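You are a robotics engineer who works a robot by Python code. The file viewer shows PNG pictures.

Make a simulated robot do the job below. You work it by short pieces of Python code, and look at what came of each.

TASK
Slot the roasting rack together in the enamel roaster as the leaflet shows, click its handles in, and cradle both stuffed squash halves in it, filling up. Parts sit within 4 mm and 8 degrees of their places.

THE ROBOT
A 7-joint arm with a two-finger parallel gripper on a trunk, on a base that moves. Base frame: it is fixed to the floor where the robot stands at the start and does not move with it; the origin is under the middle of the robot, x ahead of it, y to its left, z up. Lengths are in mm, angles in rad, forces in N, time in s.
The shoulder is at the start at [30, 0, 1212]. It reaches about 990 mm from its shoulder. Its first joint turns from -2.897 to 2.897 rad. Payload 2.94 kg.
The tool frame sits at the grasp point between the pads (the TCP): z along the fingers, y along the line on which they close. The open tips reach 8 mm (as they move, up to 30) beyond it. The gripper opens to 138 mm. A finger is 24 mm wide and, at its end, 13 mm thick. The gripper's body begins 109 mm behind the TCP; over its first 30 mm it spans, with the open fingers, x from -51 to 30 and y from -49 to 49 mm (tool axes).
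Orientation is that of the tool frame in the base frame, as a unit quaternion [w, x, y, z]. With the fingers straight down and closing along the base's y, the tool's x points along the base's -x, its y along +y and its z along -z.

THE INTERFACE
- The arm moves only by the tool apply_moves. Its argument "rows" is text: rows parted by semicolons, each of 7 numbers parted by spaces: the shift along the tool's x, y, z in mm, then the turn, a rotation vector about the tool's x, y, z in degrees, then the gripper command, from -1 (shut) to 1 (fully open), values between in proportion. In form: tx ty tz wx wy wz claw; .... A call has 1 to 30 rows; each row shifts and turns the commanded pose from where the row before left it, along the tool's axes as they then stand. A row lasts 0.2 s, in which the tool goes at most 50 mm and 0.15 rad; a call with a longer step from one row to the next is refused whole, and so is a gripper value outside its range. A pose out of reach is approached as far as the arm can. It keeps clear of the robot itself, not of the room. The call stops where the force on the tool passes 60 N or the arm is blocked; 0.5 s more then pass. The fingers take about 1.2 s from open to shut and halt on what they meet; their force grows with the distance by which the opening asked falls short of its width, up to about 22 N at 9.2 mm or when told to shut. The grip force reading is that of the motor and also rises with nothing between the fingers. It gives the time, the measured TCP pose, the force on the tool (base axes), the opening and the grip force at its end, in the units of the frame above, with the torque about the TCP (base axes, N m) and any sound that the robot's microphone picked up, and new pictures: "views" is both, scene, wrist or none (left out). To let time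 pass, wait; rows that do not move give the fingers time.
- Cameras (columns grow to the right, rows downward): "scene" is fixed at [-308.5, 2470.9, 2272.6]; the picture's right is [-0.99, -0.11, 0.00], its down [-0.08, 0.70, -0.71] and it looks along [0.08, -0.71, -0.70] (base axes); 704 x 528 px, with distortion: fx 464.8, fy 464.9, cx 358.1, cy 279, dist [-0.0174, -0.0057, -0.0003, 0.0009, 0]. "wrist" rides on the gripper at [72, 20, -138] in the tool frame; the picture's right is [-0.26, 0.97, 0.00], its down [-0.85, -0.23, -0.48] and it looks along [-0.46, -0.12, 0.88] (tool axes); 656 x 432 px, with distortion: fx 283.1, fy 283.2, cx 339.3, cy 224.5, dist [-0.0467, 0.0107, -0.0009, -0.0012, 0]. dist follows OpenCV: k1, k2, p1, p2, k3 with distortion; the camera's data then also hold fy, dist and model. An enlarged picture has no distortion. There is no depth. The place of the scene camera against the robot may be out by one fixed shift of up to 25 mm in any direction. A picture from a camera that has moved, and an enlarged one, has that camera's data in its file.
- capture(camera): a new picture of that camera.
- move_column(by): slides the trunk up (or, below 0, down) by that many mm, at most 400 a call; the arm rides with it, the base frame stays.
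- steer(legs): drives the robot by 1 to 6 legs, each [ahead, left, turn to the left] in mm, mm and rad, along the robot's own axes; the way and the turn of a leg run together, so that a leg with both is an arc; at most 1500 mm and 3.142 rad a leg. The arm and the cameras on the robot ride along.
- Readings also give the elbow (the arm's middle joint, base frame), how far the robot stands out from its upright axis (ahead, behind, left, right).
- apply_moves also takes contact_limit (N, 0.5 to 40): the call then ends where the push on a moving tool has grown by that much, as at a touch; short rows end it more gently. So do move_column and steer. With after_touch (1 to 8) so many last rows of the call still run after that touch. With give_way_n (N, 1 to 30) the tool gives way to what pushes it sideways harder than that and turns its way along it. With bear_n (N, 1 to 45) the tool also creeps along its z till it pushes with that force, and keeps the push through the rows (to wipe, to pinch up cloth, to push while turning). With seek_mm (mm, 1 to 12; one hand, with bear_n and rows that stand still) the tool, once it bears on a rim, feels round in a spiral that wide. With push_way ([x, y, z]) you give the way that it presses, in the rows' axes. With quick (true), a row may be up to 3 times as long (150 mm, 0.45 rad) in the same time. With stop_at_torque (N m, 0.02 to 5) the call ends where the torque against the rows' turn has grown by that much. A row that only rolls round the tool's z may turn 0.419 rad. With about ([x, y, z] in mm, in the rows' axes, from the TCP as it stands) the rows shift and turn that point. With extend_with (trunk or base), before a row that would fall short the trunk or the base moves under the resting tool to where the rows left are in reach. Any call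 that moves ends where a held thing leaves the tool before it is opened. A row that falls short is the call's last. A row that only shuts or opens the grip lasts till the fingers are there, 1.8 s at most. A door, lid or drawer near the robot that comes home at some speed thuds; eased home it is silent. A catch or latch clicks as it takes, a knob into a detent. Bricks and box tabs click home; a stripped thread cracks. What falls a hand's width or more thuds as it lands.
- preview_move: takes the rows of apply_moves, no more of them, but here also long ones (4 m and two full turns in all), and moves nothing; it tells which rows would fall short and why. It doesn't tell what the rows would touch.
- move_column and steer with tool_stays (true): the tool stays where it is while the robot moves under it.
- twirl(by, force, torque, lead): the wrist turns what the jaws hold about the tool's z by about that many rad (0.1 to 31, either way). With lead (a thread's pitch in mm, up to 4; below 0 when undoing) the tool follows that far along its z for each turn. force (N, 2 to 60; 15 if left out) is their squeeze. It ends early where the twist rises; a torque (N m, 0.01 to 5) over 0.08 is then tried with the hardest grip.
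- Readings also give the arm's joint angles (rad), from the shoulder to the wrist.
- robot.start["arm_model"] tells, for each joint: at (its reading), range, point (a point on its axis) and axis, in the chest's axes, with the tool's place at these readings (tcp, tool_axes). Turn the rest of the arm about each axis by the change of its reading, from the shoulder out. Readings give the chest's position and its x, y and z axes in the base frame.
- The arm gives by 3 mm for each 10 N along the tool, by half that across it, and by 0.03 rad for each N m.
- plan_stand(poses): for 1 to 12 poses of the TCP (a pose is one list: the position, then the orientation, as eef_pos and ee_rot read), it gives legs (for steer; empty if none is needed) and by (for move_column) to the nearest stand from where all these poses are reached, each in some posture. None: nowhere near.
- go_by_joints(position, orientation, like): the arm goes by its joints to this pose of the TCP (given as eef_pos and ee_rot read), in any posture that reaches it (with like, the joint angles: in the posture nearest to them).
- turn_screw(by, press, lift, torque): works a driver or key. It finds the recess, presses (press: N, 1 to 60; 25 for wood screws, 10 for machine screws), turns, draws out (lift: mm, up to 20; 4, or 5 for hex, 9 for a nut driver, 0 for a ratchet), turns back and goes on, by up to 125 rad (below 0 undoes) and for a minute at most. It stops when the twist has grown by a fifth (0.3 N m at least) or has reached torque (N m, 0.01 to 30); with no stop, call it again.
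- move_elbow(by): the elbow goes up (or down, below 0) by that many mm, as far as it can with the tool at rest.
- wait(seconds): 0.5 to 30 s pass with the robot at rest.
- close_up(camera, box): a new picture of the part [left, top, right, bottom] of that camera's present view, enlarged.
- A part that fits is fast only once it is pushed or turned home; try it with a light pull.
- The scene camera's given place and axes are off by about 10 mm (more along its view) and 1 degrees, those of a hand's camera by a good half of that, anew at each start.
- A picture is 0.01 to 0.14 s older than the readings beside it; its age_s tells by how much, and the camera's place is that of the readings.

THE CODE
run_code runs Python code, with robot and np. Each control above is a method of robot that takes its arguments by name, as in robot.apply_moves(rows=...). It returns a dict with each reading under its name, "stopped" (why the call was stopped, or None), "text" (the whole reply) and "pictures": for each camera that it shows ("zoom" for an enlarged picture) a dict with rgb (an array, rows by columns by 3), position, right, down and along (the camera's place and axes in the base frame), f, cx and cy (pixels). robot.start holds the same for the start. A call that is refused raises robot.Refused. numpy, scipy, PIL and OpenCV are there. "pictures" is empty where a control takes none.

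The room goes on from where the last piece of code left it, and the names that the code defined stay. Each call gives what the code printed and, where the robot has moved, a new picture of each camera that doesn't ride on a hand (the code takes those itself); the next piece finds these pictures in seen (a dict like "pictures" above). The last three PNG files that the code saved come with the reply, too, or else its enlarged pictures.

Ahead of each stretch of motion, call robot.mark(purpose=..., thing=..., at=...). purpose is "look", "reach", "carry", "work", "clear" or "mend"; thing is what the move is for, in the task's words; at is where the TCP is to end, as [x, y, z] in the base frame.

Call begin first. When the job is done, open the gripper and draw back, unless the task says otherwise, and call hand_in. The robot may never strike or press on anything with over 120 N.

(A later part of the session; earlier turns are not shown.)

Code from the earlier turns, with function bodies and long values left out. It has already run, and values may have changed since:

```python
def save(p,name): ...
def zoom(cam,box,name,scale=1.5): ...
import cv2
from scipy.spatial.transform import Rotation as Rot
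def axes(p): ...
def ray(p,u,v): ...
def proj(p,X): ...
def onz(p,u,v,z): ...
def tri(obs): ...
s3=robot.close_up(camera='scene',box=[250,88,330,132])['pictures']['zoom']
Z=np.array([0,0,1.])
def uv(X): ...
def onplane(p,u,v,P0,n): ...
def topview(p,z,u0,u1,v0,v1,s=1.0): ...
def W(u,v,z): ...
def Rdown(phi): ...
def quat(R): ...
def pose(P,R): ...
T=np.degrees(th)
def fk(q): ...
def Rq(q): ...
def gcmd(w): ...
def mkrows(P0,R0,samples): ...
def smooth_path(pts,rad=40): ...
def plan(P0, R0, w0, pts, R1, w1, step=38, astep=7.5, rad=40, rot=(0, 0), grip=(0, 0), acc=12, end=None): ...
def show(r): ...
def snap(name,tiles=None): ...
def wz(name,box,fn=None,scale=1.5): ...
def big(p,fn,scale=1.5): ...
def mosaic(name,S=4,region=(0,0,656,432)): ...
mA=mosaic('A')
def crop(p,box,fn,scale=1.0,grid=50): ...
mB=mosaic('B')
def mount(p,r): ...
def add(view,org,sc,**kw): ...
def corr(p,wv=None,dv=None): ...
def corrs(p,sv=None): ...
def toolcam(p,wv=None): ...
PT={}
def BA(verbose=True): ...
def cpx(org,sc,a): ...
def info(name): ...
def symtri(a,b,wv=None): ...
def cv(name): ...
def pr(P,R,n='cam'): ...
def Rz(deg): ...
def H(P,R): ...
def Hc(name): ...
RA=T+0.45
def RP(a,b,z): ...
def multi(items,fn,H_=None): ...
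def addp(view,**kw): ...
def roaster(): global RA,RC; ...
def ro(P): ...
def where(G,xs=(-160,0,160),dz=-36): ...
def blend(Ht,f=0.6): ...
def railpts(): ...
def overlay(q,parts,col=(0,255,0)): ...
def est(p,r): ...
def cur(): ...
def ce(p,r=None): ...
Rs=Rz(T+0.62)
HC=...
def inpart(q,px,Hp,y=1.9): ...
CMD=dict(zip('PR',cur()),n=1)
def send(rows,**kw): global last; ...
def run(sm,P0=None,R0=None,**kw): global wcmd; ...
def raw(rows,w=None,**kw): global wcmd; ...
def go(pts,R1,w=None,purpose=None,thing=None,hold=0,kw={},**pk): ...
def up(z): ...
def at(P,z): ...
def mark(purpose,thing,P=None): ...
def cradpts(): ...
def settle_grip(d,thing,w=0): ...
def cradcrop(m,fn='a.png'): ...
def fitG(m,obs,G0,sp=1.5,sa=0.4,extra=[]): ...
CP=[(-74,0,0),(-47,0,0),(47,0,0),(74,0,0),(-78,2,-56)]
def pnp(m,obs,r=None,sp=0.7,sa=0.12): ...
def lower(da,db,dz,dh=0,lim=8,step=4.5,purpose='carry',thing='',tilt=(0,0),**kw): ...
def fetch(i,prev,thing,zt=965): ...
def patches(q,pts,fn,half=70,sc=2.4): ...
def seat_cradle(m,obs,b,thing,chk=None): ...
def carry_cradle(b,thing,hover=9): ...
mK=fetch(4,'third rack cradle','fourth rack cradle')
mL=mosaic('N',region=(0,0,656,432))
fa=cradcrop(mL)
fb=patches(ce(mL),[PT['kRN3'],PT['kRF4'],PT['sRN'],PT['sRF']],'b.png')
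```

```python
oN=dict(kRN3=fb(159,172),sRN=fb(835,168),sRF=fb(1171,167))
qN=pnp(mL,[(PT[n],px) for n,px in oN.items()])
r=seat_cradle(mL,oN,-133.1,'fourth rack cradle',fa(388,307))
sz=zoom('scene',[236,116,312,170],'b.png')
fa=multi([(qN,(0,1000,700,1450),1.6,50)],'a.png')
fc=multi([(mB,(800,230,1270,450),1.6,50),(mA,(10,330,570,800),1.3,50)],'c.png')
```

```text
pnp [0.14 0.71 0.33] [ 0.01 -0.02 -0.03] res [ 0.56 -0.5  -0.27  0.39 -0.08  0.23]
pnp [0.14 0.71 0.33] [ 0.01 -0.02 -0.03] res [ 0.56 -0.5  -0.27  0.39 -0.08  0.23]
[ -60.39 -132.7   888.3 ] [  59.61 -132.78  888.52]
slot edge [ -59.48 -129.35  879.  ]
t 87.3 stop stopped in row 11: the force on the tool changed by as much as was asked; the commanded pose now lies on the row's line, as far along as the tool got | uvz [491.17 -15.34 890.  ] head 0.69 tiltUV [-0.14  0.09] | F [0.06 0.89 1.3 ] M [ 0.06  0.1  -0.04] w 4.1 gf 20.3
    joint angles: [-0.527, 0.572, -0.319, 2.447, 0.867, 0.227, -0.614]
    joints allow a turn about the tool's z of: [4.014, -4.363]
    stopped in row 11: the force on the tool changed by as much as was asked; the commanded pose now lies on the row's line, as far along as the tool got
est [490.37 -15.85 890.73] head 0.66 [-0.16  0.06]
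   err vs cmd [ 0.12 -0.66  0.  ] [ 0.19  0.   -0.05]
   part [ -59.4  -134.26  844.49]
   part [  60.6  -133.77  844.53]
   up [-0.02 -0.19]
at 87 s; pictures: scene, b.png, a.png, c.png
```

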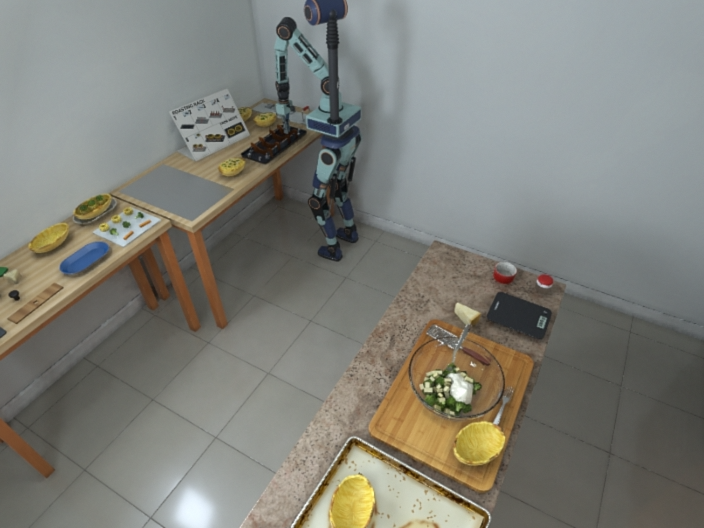

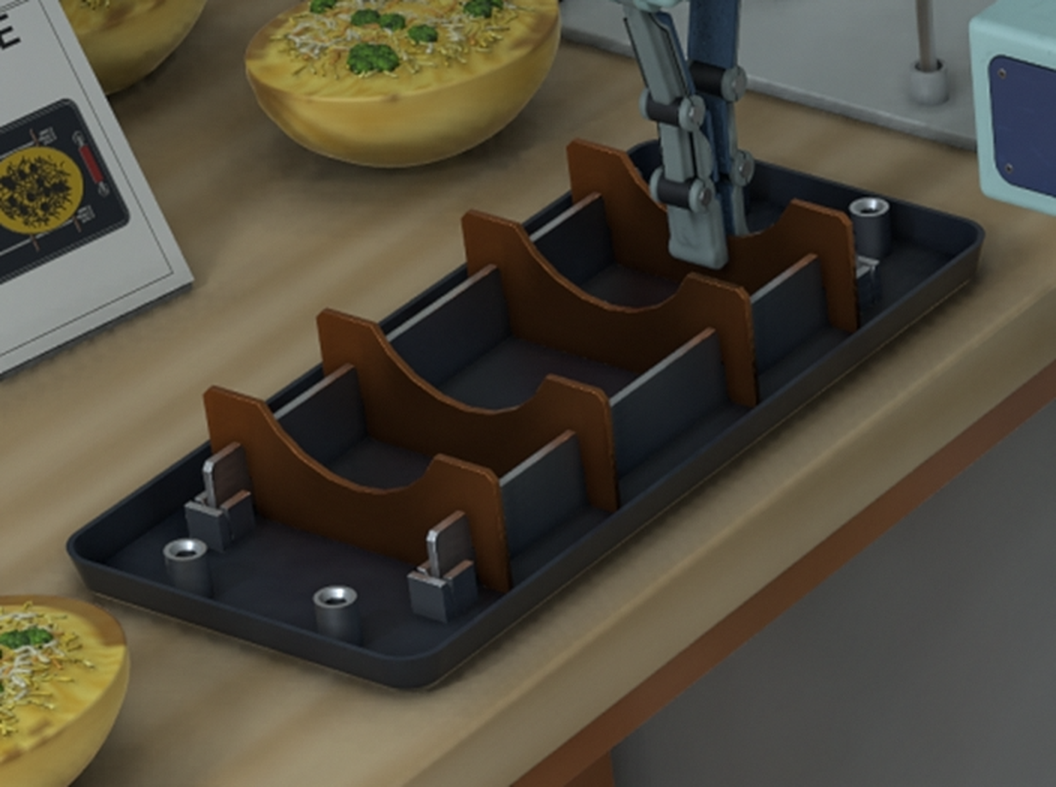

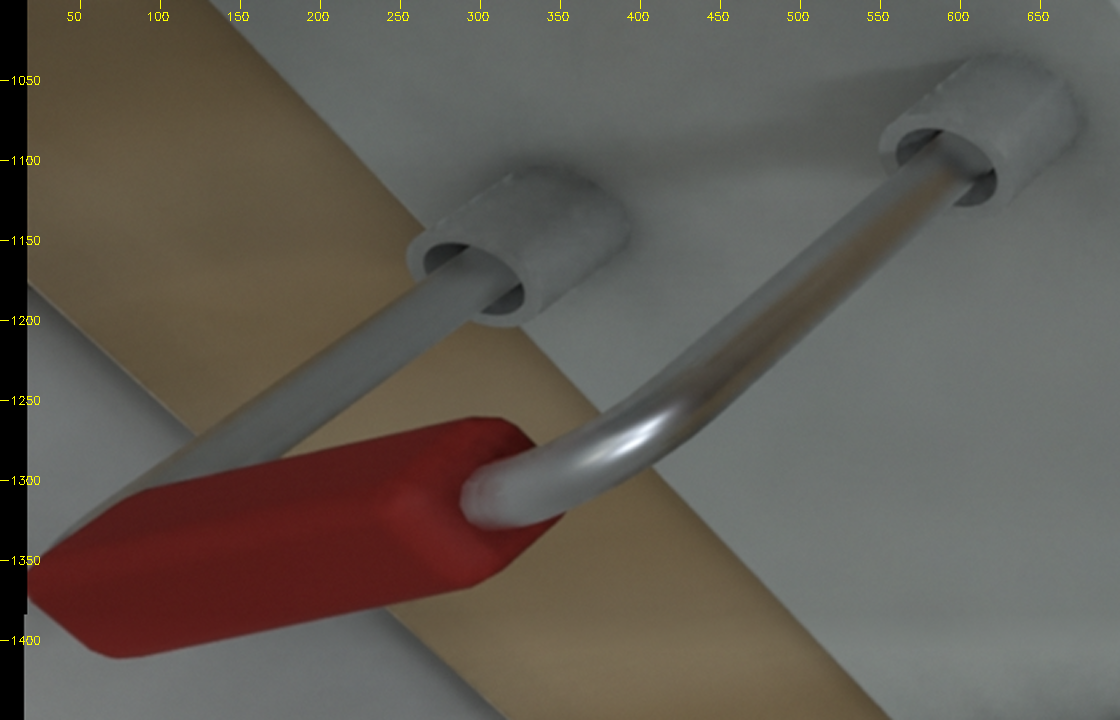

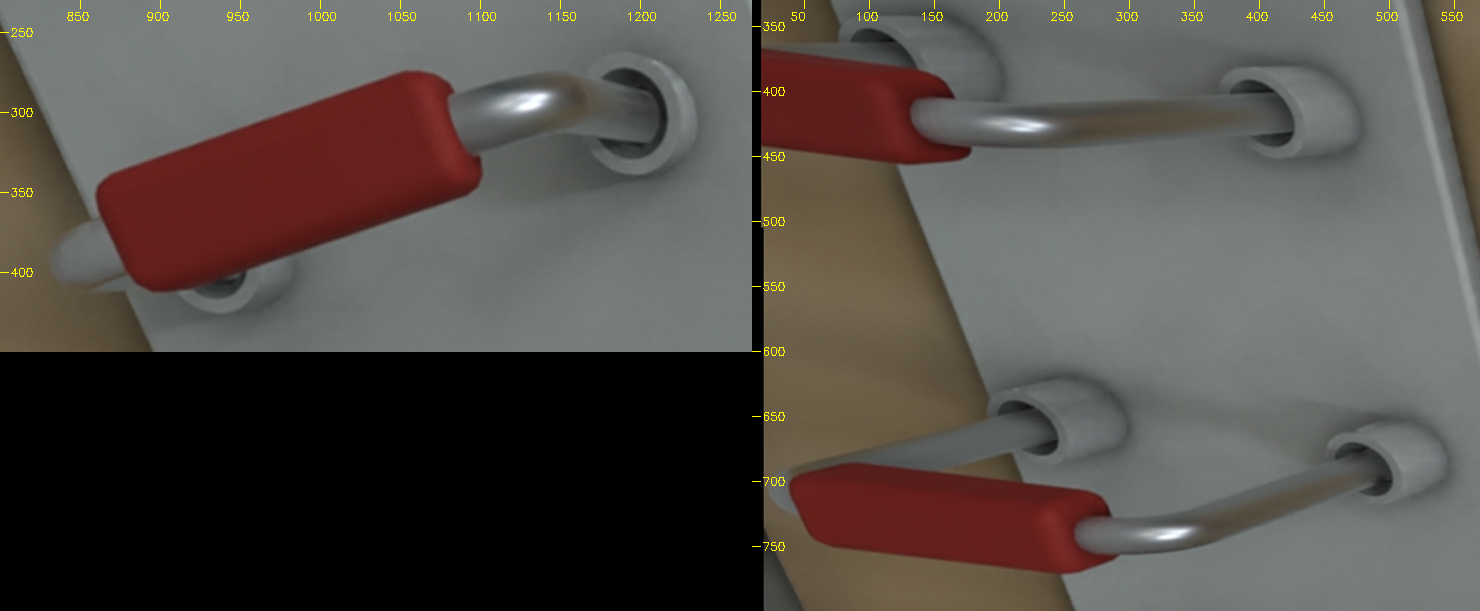

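```python
qA,qB=cv('A'),cv('B')
hL,e=tri([(qN,*fa(946,168)),(qB,*fc(630,112)),(qA,*fc(1364,468))]); print(uv(hL),e)
hR,e=tri([(qN,*fa(474,280)),(qA,*fc(1028,428))]); print(uv(hR),e)
hE,e=tri([(qN,*fa(497,490)),(qB,*fc(466,123)),(qA,*fc(1095,534))]); print(uv(hE),e)
print(uv(onz(qA,*fc(1262,112),hL[2])), uv(onz(qA,*fc(935,121),hE[2])))
def handlelines(L=78,hl=26,hw=8):
    ls=[]
    for s in (-1,1):
        ls.append([(s*40,0,-L),(s*40,0,-10),(s*37,0,-3),(s*30,0,0),(0,0,0)])
        for z in (-L,-L/2): ls.append([(s*40+4*np.cos(t),4*np.sin(t),z) for t in np.linspace(0,2*np.pi,17)])
        ls.append([(s*hl,-hw,-hw),(s*hl,hw,-hw),(s*hl,hw,hw),(s*hl,-hw,hw),(s*hl,-hw,-hw)])
        for t in (-1,1): ls.append([(-hl,s*hw,t*hw),(hl,s*hw,t*hw)])
    return ls
def ovl(q,parts,col=(0,255,0)):
    im=np.ascontiguousarray(q['rgb']).astype(np.uint8).copy()
    for Hp,ls in parts:
        for l in ls:
            X=(Hp@np.c_[np.array(l,float),np.ones(len(l))].T).T[:,:3]
            cv2.polylines(im,[np.round(proj(q,X)*16).astype(np.int32)],False,col,1,cv2.LINE_AA,4)
    return dict(q,rgb=im)
HH={2:H(hE-26*Rs[:,1],Rz(T+0.62-90))}; HH[1]=H(HH[2][:3,3]-80*Rs[:,0],HH[2][:3,:3])
print(uv(HH[2][:3,3]),uv(HH[1][:3,3]))
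parts=[(HH[i],handlelines(hE[2]-848)) for i in (1,2)]
multi([(ovl(qN,parts),(0,700,700,1450),1.3,50)],'a.png')
multi([(ovl(qB,parts),(800,230,1270,450),1.6,50),(ovl(qA,parts),(10,330,570,800),1.3,50)],'b.png')
multi([(ovl(corrs(s3),parts),(430,200,660,420),3,50),(ovl(cv('0'),parts),(150,50,350,280),3,50)],'c.png');
```

```text
[ 507.38 -220.09  864.14] [0.13 0.2  0.21]
[ 508.11 -299.86  864.39] [0.01 0.01]
[ 507.28 -232.8   922.88] [0.56 0.39 0.18]
[ 427.28 -220.6   864.14] [ 427.76 -233.57  922.88]
[ 507.56 -258.8   922.88] [ 427.57 -259.66  922.88]
at 87 s; pictures: a.png, b.png, c.png
```

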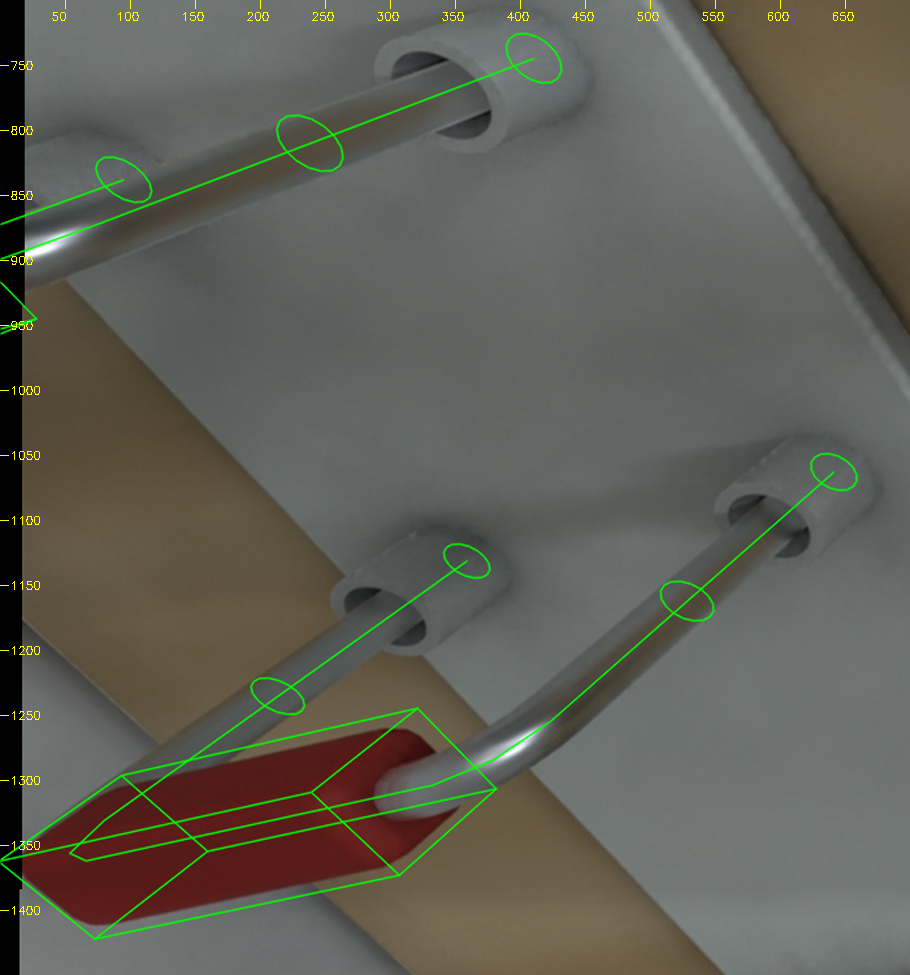

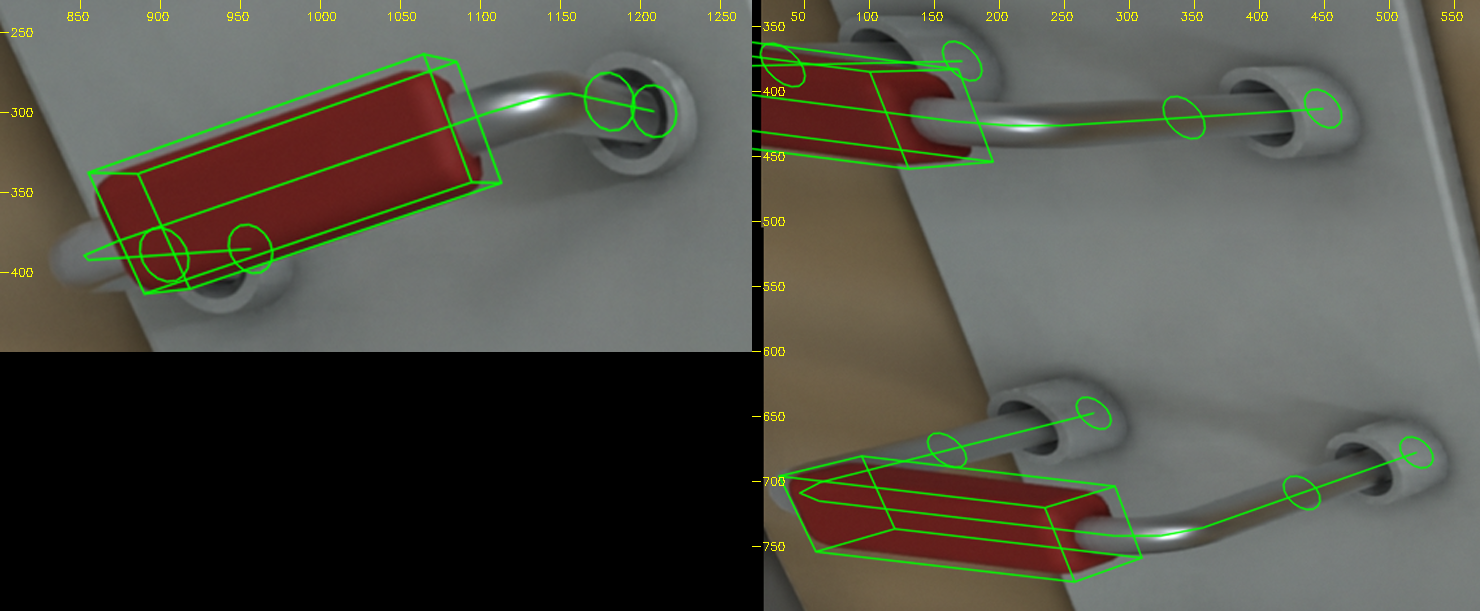

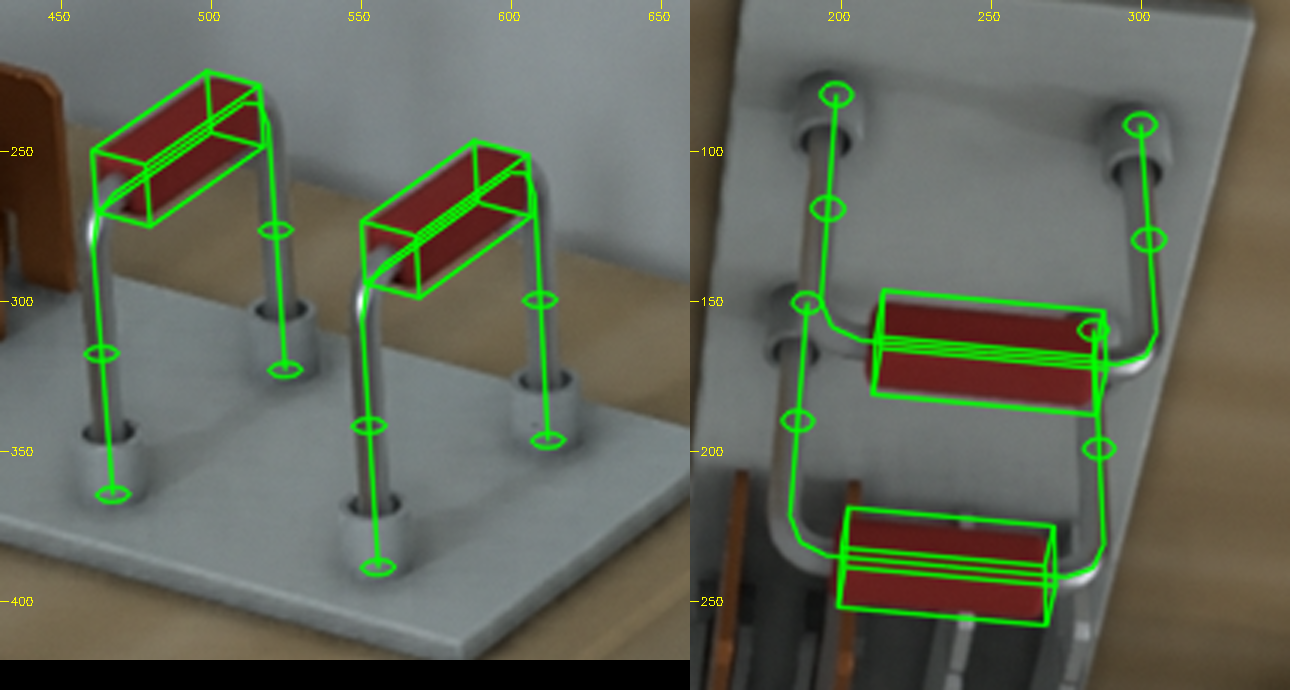

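```python
HH={2:H(W(507.8,-260.0,922.9),Rz(T+0.55-90)),1:H(W(427.7,-260.7,922.9),Rz(T+0.55-90))}
mark('clear','fourth rack cradle'); raw([[0]],16)
Pt=at(HH[2][:3,3],936)
r=go([up(990),at(Pt,995),Pt],Rdown(T+0.55-90),34,'reach','first rack handle',rad=[50,25],rot=(55,45),grip=(40,100),acc=11,end=7)
P,R=cur(); print('left to go',uv(Pt-P))
mO=mosaic('O',region=(164,108,492,380))
crop(ovl(ce(mO),[(HH[2],handlelines(75,27,7))]),(1000,500,2000,1500),'a.png',1,100);
```

```text
t 87.8 stop None | uvz [490.31 -16.14 889.8 ] head 0.69 tiltUV [-0.14  0.09] | F [ 0.31  0.56 -0.4 ] M [-0.01 -0.01 -0.03] w 16.0 gf 0.1
    mean force: [0.14, 0.26, 0.16]
    joint angles: [-0.524, 0.572, -0.319, 2.447, 0.866, 0.227, -0.616]
    joints allow a turn about the tool's z of: [4.014, -4.363]
est [490.45 -16.46 890.57] head 0.69 [-0.16  0.05]
   err vs cmd [ 0.14 -0.94 -0.16] [ 0.14 -0.   -0.02]
19 rows to [ 507.8 -260.   936. ]
t 92.0 stop None | uvz [ 509.4  -258.98  935.4 ] head -89.16 tiltUV [ 0.19 -0.13] | F [-1.24 -0.41 -0.1 ] M [ 0.02 -0.   -0.01] w 33.7 gf 0.2
    joint angles: [-0.262, 0.682, -0.888, 2.283, 0.986, 0.627, 0.171]
    joints allow a turn about the tool's z of: [2.967, -5.061]
est [ 509.29 -259.51  935.31] head -89.23 [ 0.18 -0.14]
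   err vs cmd [ 1.49  0.49 -0.68] [-0.15 -0.17  0.22]
left to go [-1.49 -0.49  0.69]
at 92 s; pictures: scene, a.png
```

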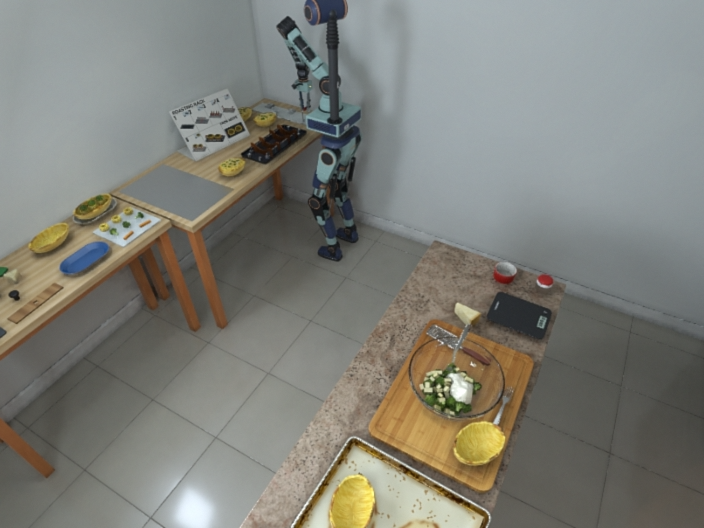

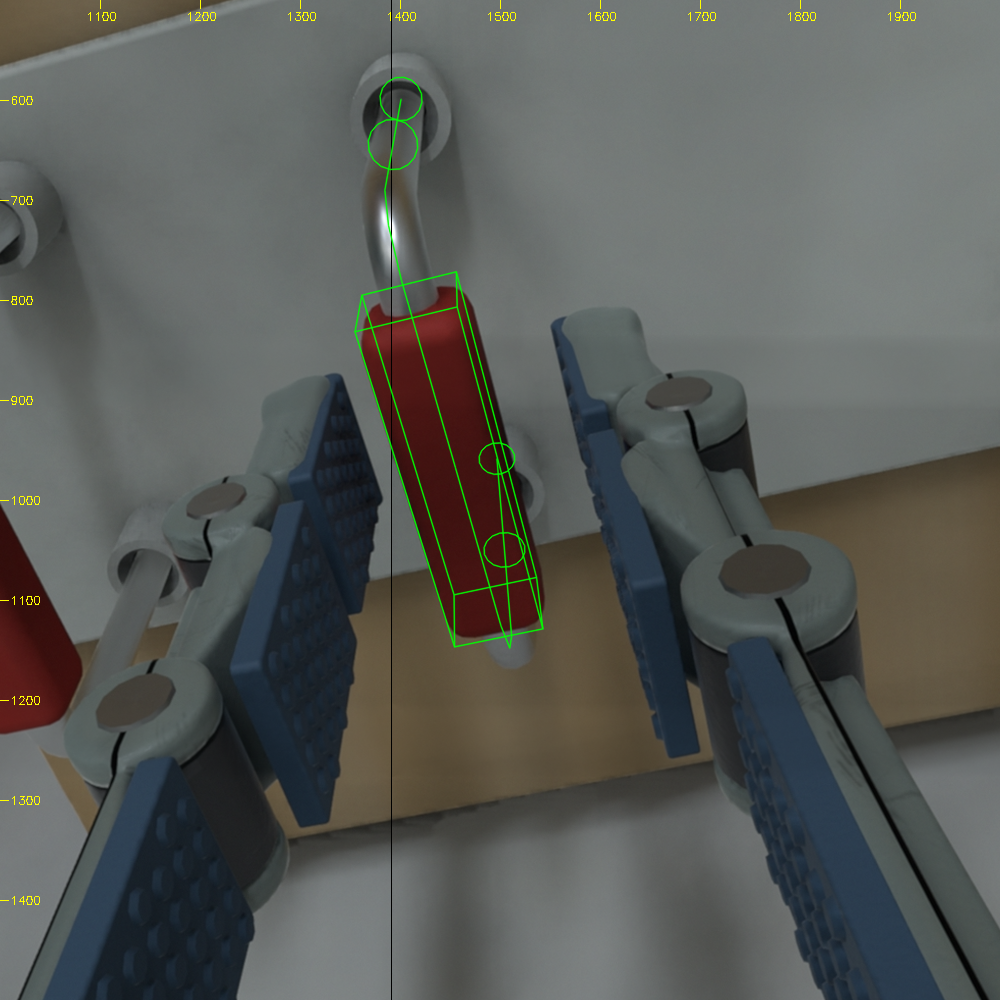

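```python
r=raw([[0]],0)
assert 10<r['grip_width']<17
G=np.linalg.inv(H(*cur()))@HH[2]; G[1,3]=0; print(G[:3,3],np.degrees(Rot.from_matrix(G[:3,:3]@np.diag([-1,1,-1])).as_rotvec()))
mP=mosaic('P',region=(246,108,410,324)); qP=ce(mP)
Ht=H(RP(0.6,201.6+0.6,865.8+75+8),Rz(RA))@np.linalg.inv(G); Pt=Ht[:3,3]
r=go([up(1020),at(Pt,1020),Pt],Ht[:3,:3],0,'carry','first rack handle',rad=[45,35],rot=(60,60),acc=10,end=6)
where(G,(-40,40),-75)
mQ=mosaic('Q'); big(mQ,'a.png',0.5)
sz=zoom('scene',[232,128,272,166],'b.png')
fc=multi([(mP,(1280,500,1640,1200),1.4,50),(mQ,(1280,500,1640,1200),1.4,50),(ovl(ce(mQ),[(H(*cur())@G,handlelines(75,26,7))]),(1280,500,1640,1200),1.4,50)],'c.png')
```

```text
t 92.8 stop None | uvz [ 508.76 -259.25  935.5 ] head -89.22 tiltUV [ 0.19 -0.13] | F [ 0.13 -0.05  0.8 ] M [-0.01 -0.   -0.05] w 16.2 gf 21.5
    mean force: [-0.51, 0.31, 0.27]
    joint angles: [-0.264, 0.681, -0.892, 2.283, 0.983, 0.627, 0.173]
    joints allow a turn about the tool's z of: [2.967, -5.061]
est [ 508.72 -260.26  935.95] head -89.27 [ 0.19 -0.17]
   err vs cmd [ 0.17 -0.51  0.3 ] [-0.15 -0.15  0.14]
[ 0.31  0.   13.05] [0.19 0.18 0.18]
23 rows to [485.65 320.15 961.85]
t 97.9 stop None | uvz [483.31 318.81 962.  ] head 0.69 tiltUV [0.31 0.18] | F [ 0.26 -0.11 -1.6 ] M [0.01 0.   0.01] w 15.8 gf 21.7
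    joint angles: [-1.468, 0.763, -0.682, 1.806, 0.646, 0.803, 0.443]
    joints allow a turn about the tool's z of: [2.967, -4.712]
est [483.64 319.78 962.04] head 0.62 [0.32 0.14]
   err vs cmd [-2.03 -0.38  0.19] [-0.05 -0.15 -0.03]
   part [-41.18 201.79 873.89]
   part [ 38.82 201.75 874.09]
   up [-0.15  0.05]
at 98 s; pictures: scene, a.png, b.png, c.png
```

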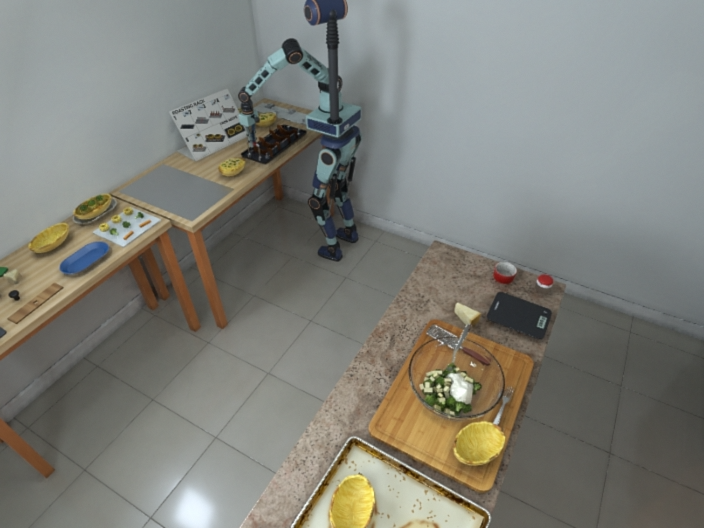

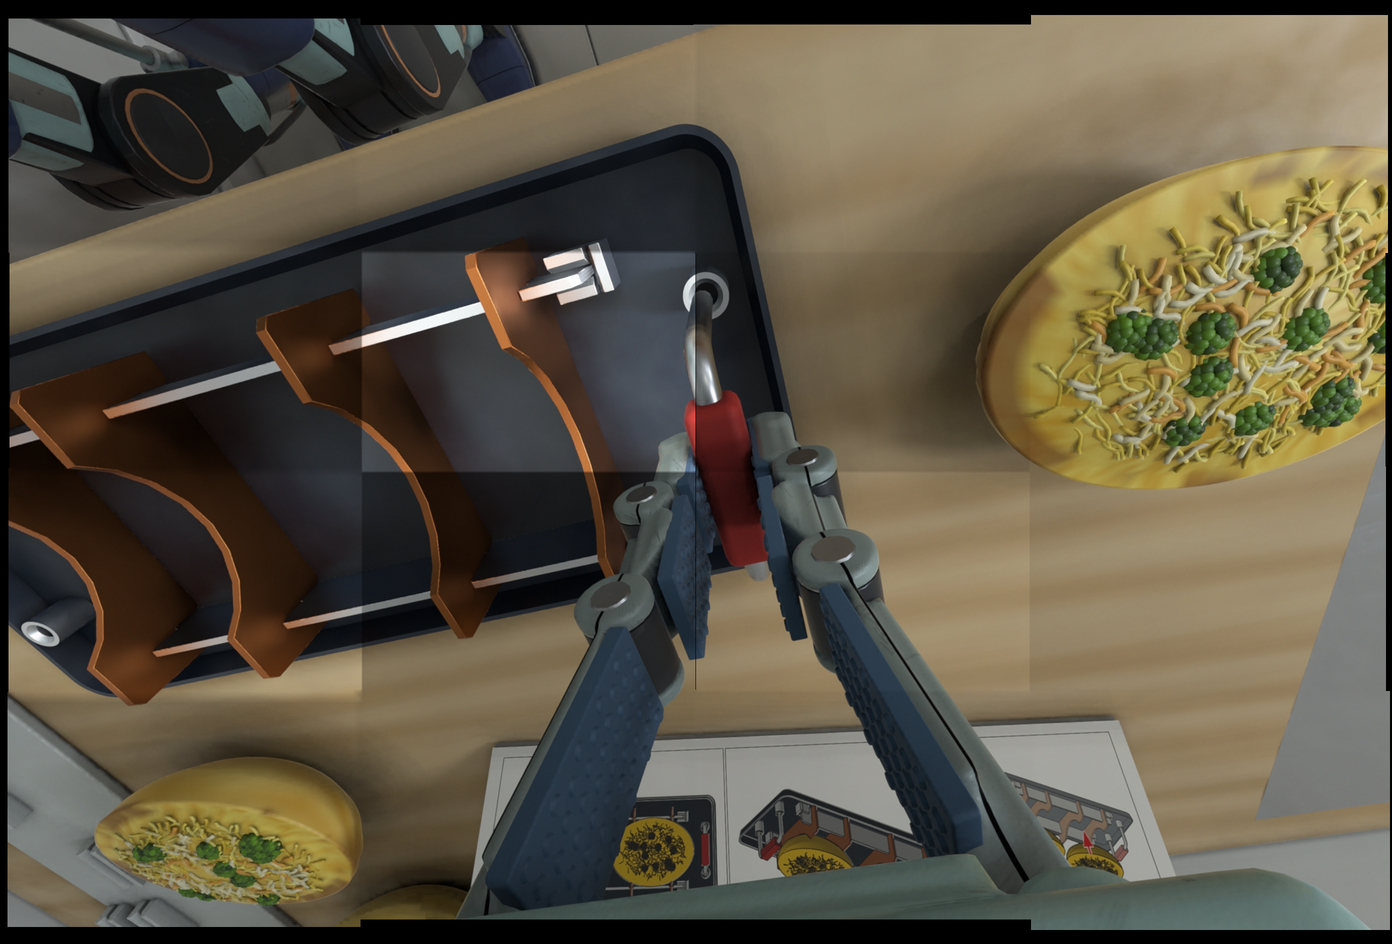

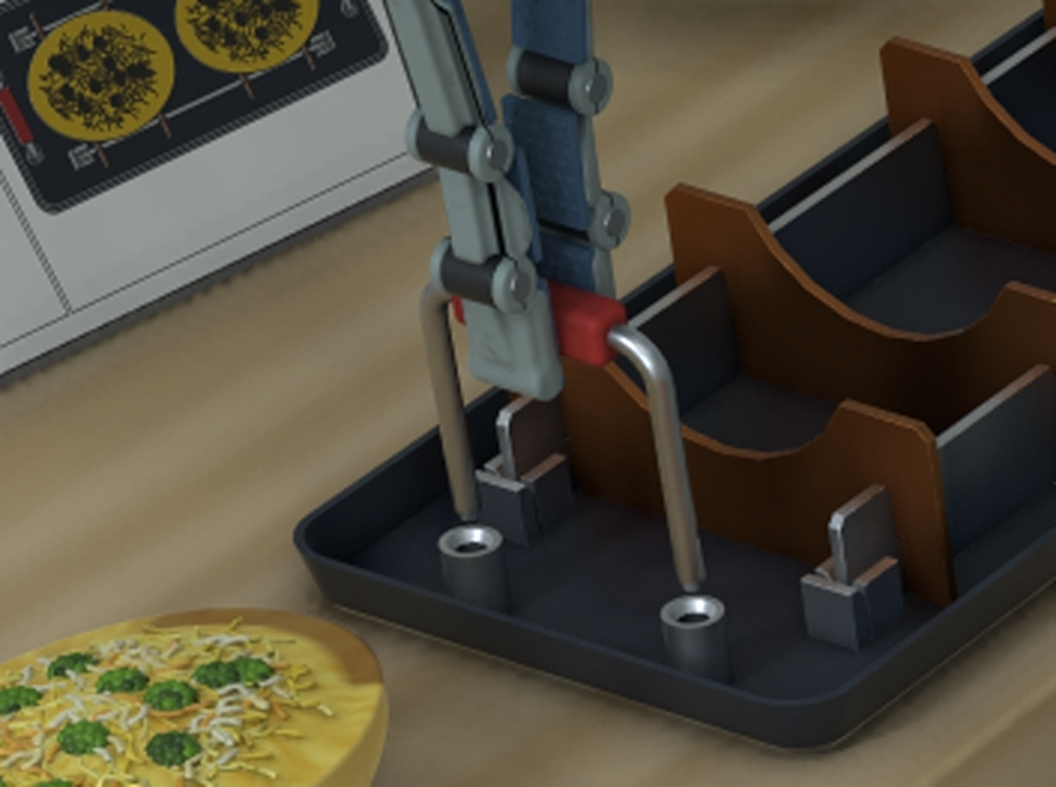

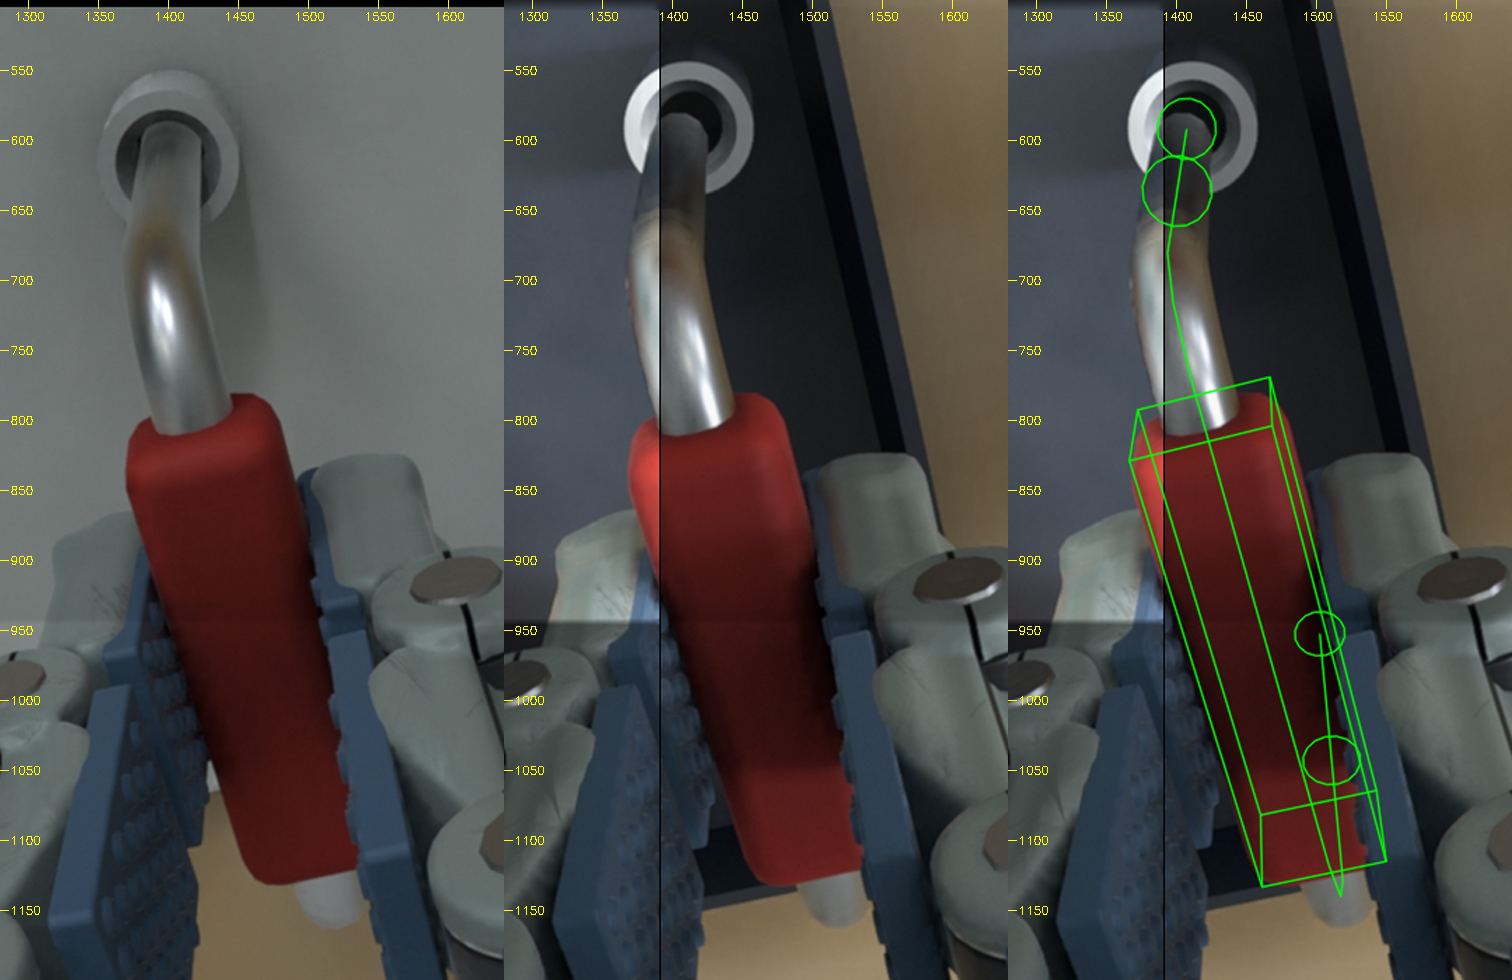

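```python
qQ=pnp(mQ,[(PT['sLN'],(1411.7,591)),(PT['sRF'],(81,1267))])
print('leg',ro(onz(qQ,1403.7,602,879)),'sock',ro(onz(qQ,1411.7,591,865.8)))
qs=corrs(sz); Vr=Rz(RA)[:,1]
for a in [(468,516),(471,541),(692,585),(693,610),(433,320),(661,390)]: print(ro(onplane(qs,*cpx((0,0),1.5,a),RP(0,201.6,0),Vr)))
```

```text
pnp [-0.34 -0.65 -0.24] [ 0.03  0.02 -0.06] res [-0.27  0.08 -0.02 -0.26]
leg [-40.87 200.53 879.  ] sock [-40.12 201.52 865.8 ]
[ 39.28 201.6  874.57]
[ 39.82 201.6  866.38]
[-41.52 201.6  875.38]
[-40.41 201.6  867.06]
[ 39.46 201.6  936.37]
[-41.5  201.6  936.63]
at 98 s; pictures: none, as the robot has not moved
```

```python
r=lower(0.8,0.9,835-874,0.1,lim=22,step=4,purpose='work',thing='first rack handle'); where(G,(-40,40),-75)
print(r['text'])
sz=zoom('scene',[232,128,272,166],'b.png')
mR=mosaic('R',region=(246,108,410,324))
fc=multi([(mQ,(1280,500,1640,1200),1.2,50),(mR,(1280,500,1640,1200),1.2,50)],'c.png')
```

```text
t 100.3 stop None | uvz [483.52 320.63 928.3 ] head 0.91 tiltUV [0.31 0.18] | F [-4.39 -4.01 19.1 ] M [-0.22 -0.02  0.03] w 15.8 gf 22.0
    joint angles: [-1.442, 0.829, -0.649, 1.796, 0.702, 0.756, 0.398]
    joints allow a turn about the tool's z of: [2.967, -4.712]
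    heard: snap
est [484.25 320.75 930.05] head 0.98 [0.36 0.18]
   err vs cmd [-1.2  -0.13  7.11] [ 0.   -0.16  0.24]
   part [-40.5  202.56 841.87]
   part [ 39.5  203.02 842.14]
   up [-0.19  0.01]
time: 100.3
eef_pos: [569.8, 109.2, 928.3]
ee_rot: [0.003, 0.189, 0.982, 0.001]
contact_force: [-5.6, -2.0, 19.1]
moment: [-0.21, 0.07, 0.03]
grip_width: 15.8
gripper_force: 22.0
joint angles: [-1.442, 0.829, -0.649, 1.796, 0.702, 0.756, 0.398]
elbow: [313.2, 82.4, 1435.5]
joints allow a turn about the tool's z of: [2.967, -4.712]
trunk travel left (down, up): [-433.0, 21.0]
robot x, y, heading: [123.1, -142.5, -0.398]
stands out: [367.0, 283.0, 452.0, 283.0]
chest position: [120.3, -141.5, 1213.0]
chest axes: [[0.9213, -0.3889, 0.0012], [0.3889, 0.9213, 0.0017], [-0.0018, -0.0011, 1.0]]
heard: snap
at 100 s; pictures: scene, b.png, c.png
```

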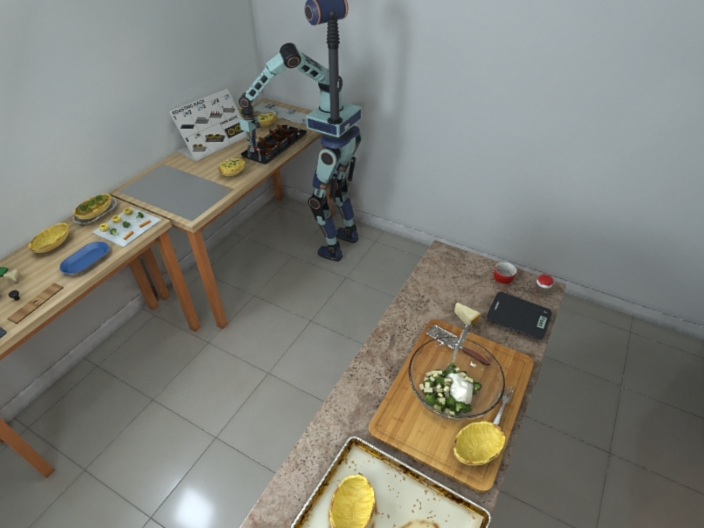

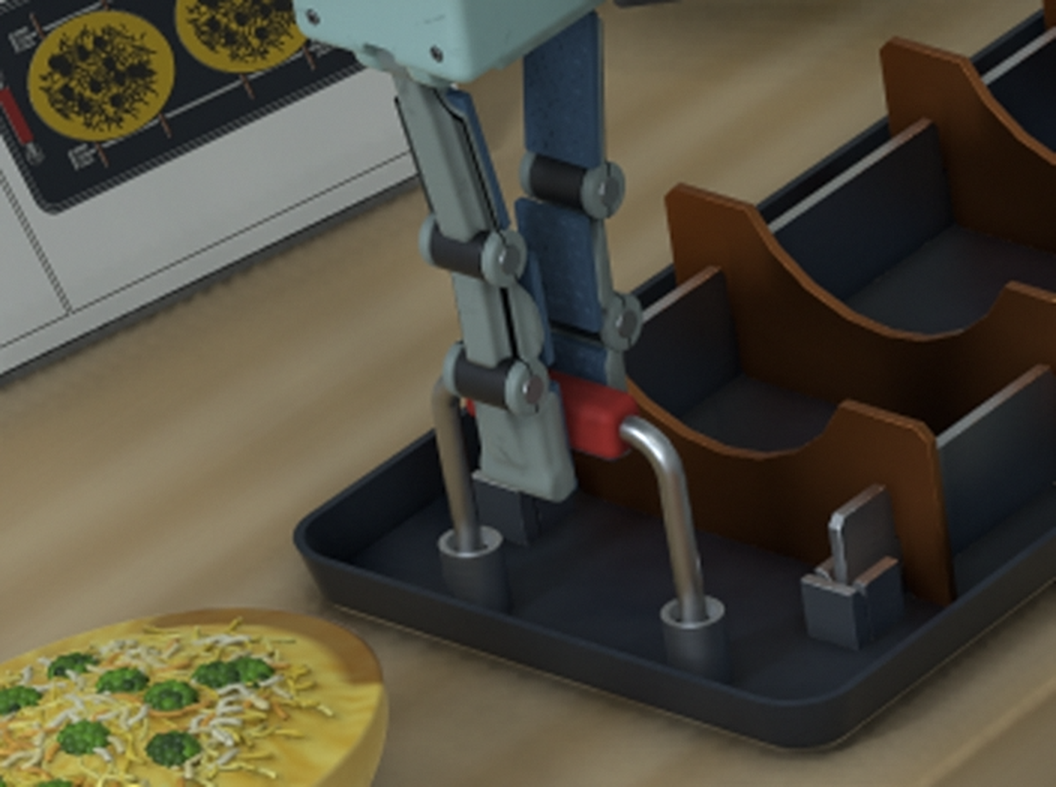

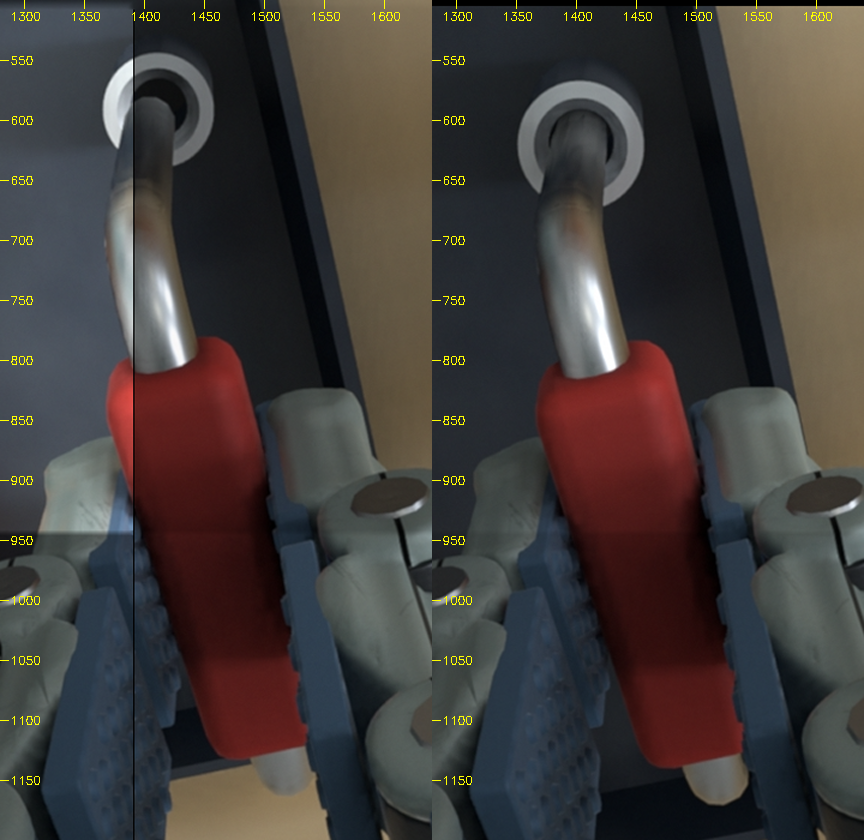

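```python
mark('work','first rack handle',CMD['P']+9.5*Z)
r=raw([[0,0,-4],[0,0,-3.5],[0,0,-2],[0],[0]]); where(G,(-40,40),-75);
```

```text
t 101.3 stop None | uvz [483.56 320.54 928.2 ] head 0.91 tiltUV [0.34 0.07] | F [-2.64 -1.21 -2.5 ] M [-0.01 -0.06 -0.07] w 15.8 gf 21.8
    mean force: [-2.68, -0.48, -2.18]
    joint angles: [-1.443, 0.824, -0.649, 1.801, 0.698, 0.754, 0.4]
    joints allow a turn about the tool's z of: [2.967, -4.712]
est [484.36 320.66 930.07] head 0.98 [0.36 0.07]
   err vs cmd [-1.06 -0.18 -2.38] [-0.11 -0.16  0.23]
   part [-40.39 202.31 841.89]
   part [ 39.61 202.76 842.15]
   up [-0.19  0.12]
at 101 s; pictures: scene
```

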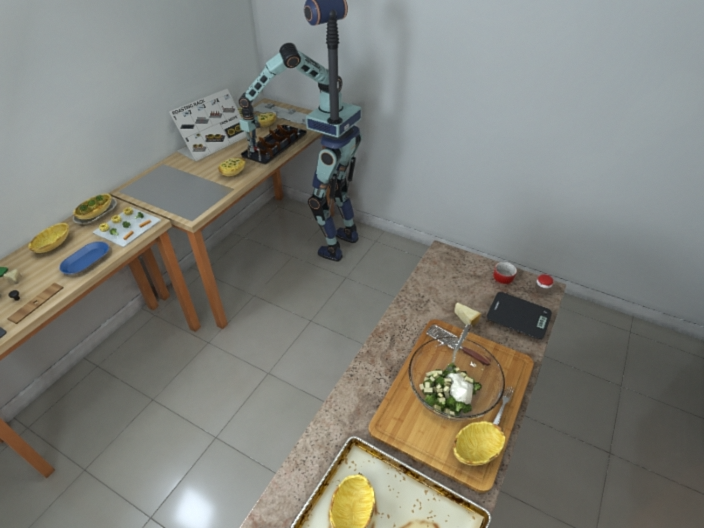

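```python
mark('work','first rack handle',CMD['P']+1.5*Z)
r=raw([[0,0,-1.5],[0],[0]]); where(G,(-40,40),-75);
```

```text
t 102.1 stop None | uvz [486.71 320.01 933.2 ] head 1.02 tiltUV [0.2  0.16] | F [-1.06 -1.09 -1.4 ] M [-0.06  0.02 -0.04] w 15.8 gf 21.4
    mean force: [-1.78, -0.29, -3.6]
    joint angles: [-1.442, 0.82, -0.653, 1.796, 0.693, 0.764, 0.401]
    joints allow a turn about the tool's z of: [2.967, -4.712]
    heard: pop
est [485.97 321.23 934.32] head 1.03 [0.24 0.12]
   err vs cmd [1.09 0.48 1.57] [-0.04 -0.01  0.24]
   part [-38.96 202.9  846.23]
   part [ 41.04 203.42 846.32]
   up [-0.07  0.07]
at 102 s; pictures: scene
```

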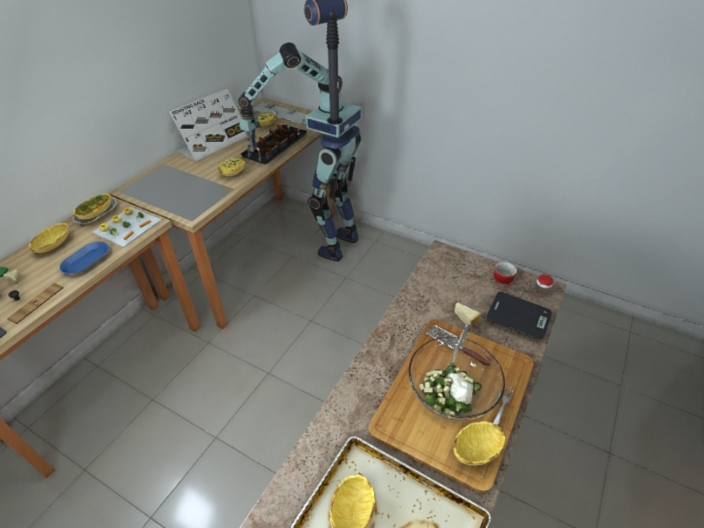

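```python
r=go([CMD['P']+W(-0.7,-0.4,24)],CMD['R'],0,'mend','first rack handle',acc=6,end=6); where(G,(-40,40),-75)
sz=zoom('scene',[232,128,272,166],'b.png')
mS=mosaic('S',region=(246,108,410,324))
fc=multi([(mQ,(1280,500,1640,1200),1.2,50),(mS,(1280,500,1640,1200),1.2,50),(mS,(1340,520,1480,700),4,50)],'c.png')
```

```text
4 rows to [484.73 320.59 957.54]
t 103.4 stop None | uvz [483.26 320.74 956.  ] head 1.14 tiltUV [0.2  0.16] | F [-0.04  0.09 -0.5 ] M [-0.04 -0.02  0.01] w 15.8 gf 21.7
    joint angles: [-1.466, 0.775, -0.681, 1.801, 0.656, 0.799, 0.429]
    joints allow a turn about the tool's z of: [2.967, -4.712]
est [483.82 321.01 957.74] head 1.10 [0.28 0.13]
   err vs cmd [-0.91  0.42  0.2 ] [-0.02 -0.04  0.26]
   part [-41.06 202.67 869.62]
   part [ 38.93 203.29 869.76]
   up [-0.1   0.06]
at 103 s; pictures: scene, b.png, c.png
```

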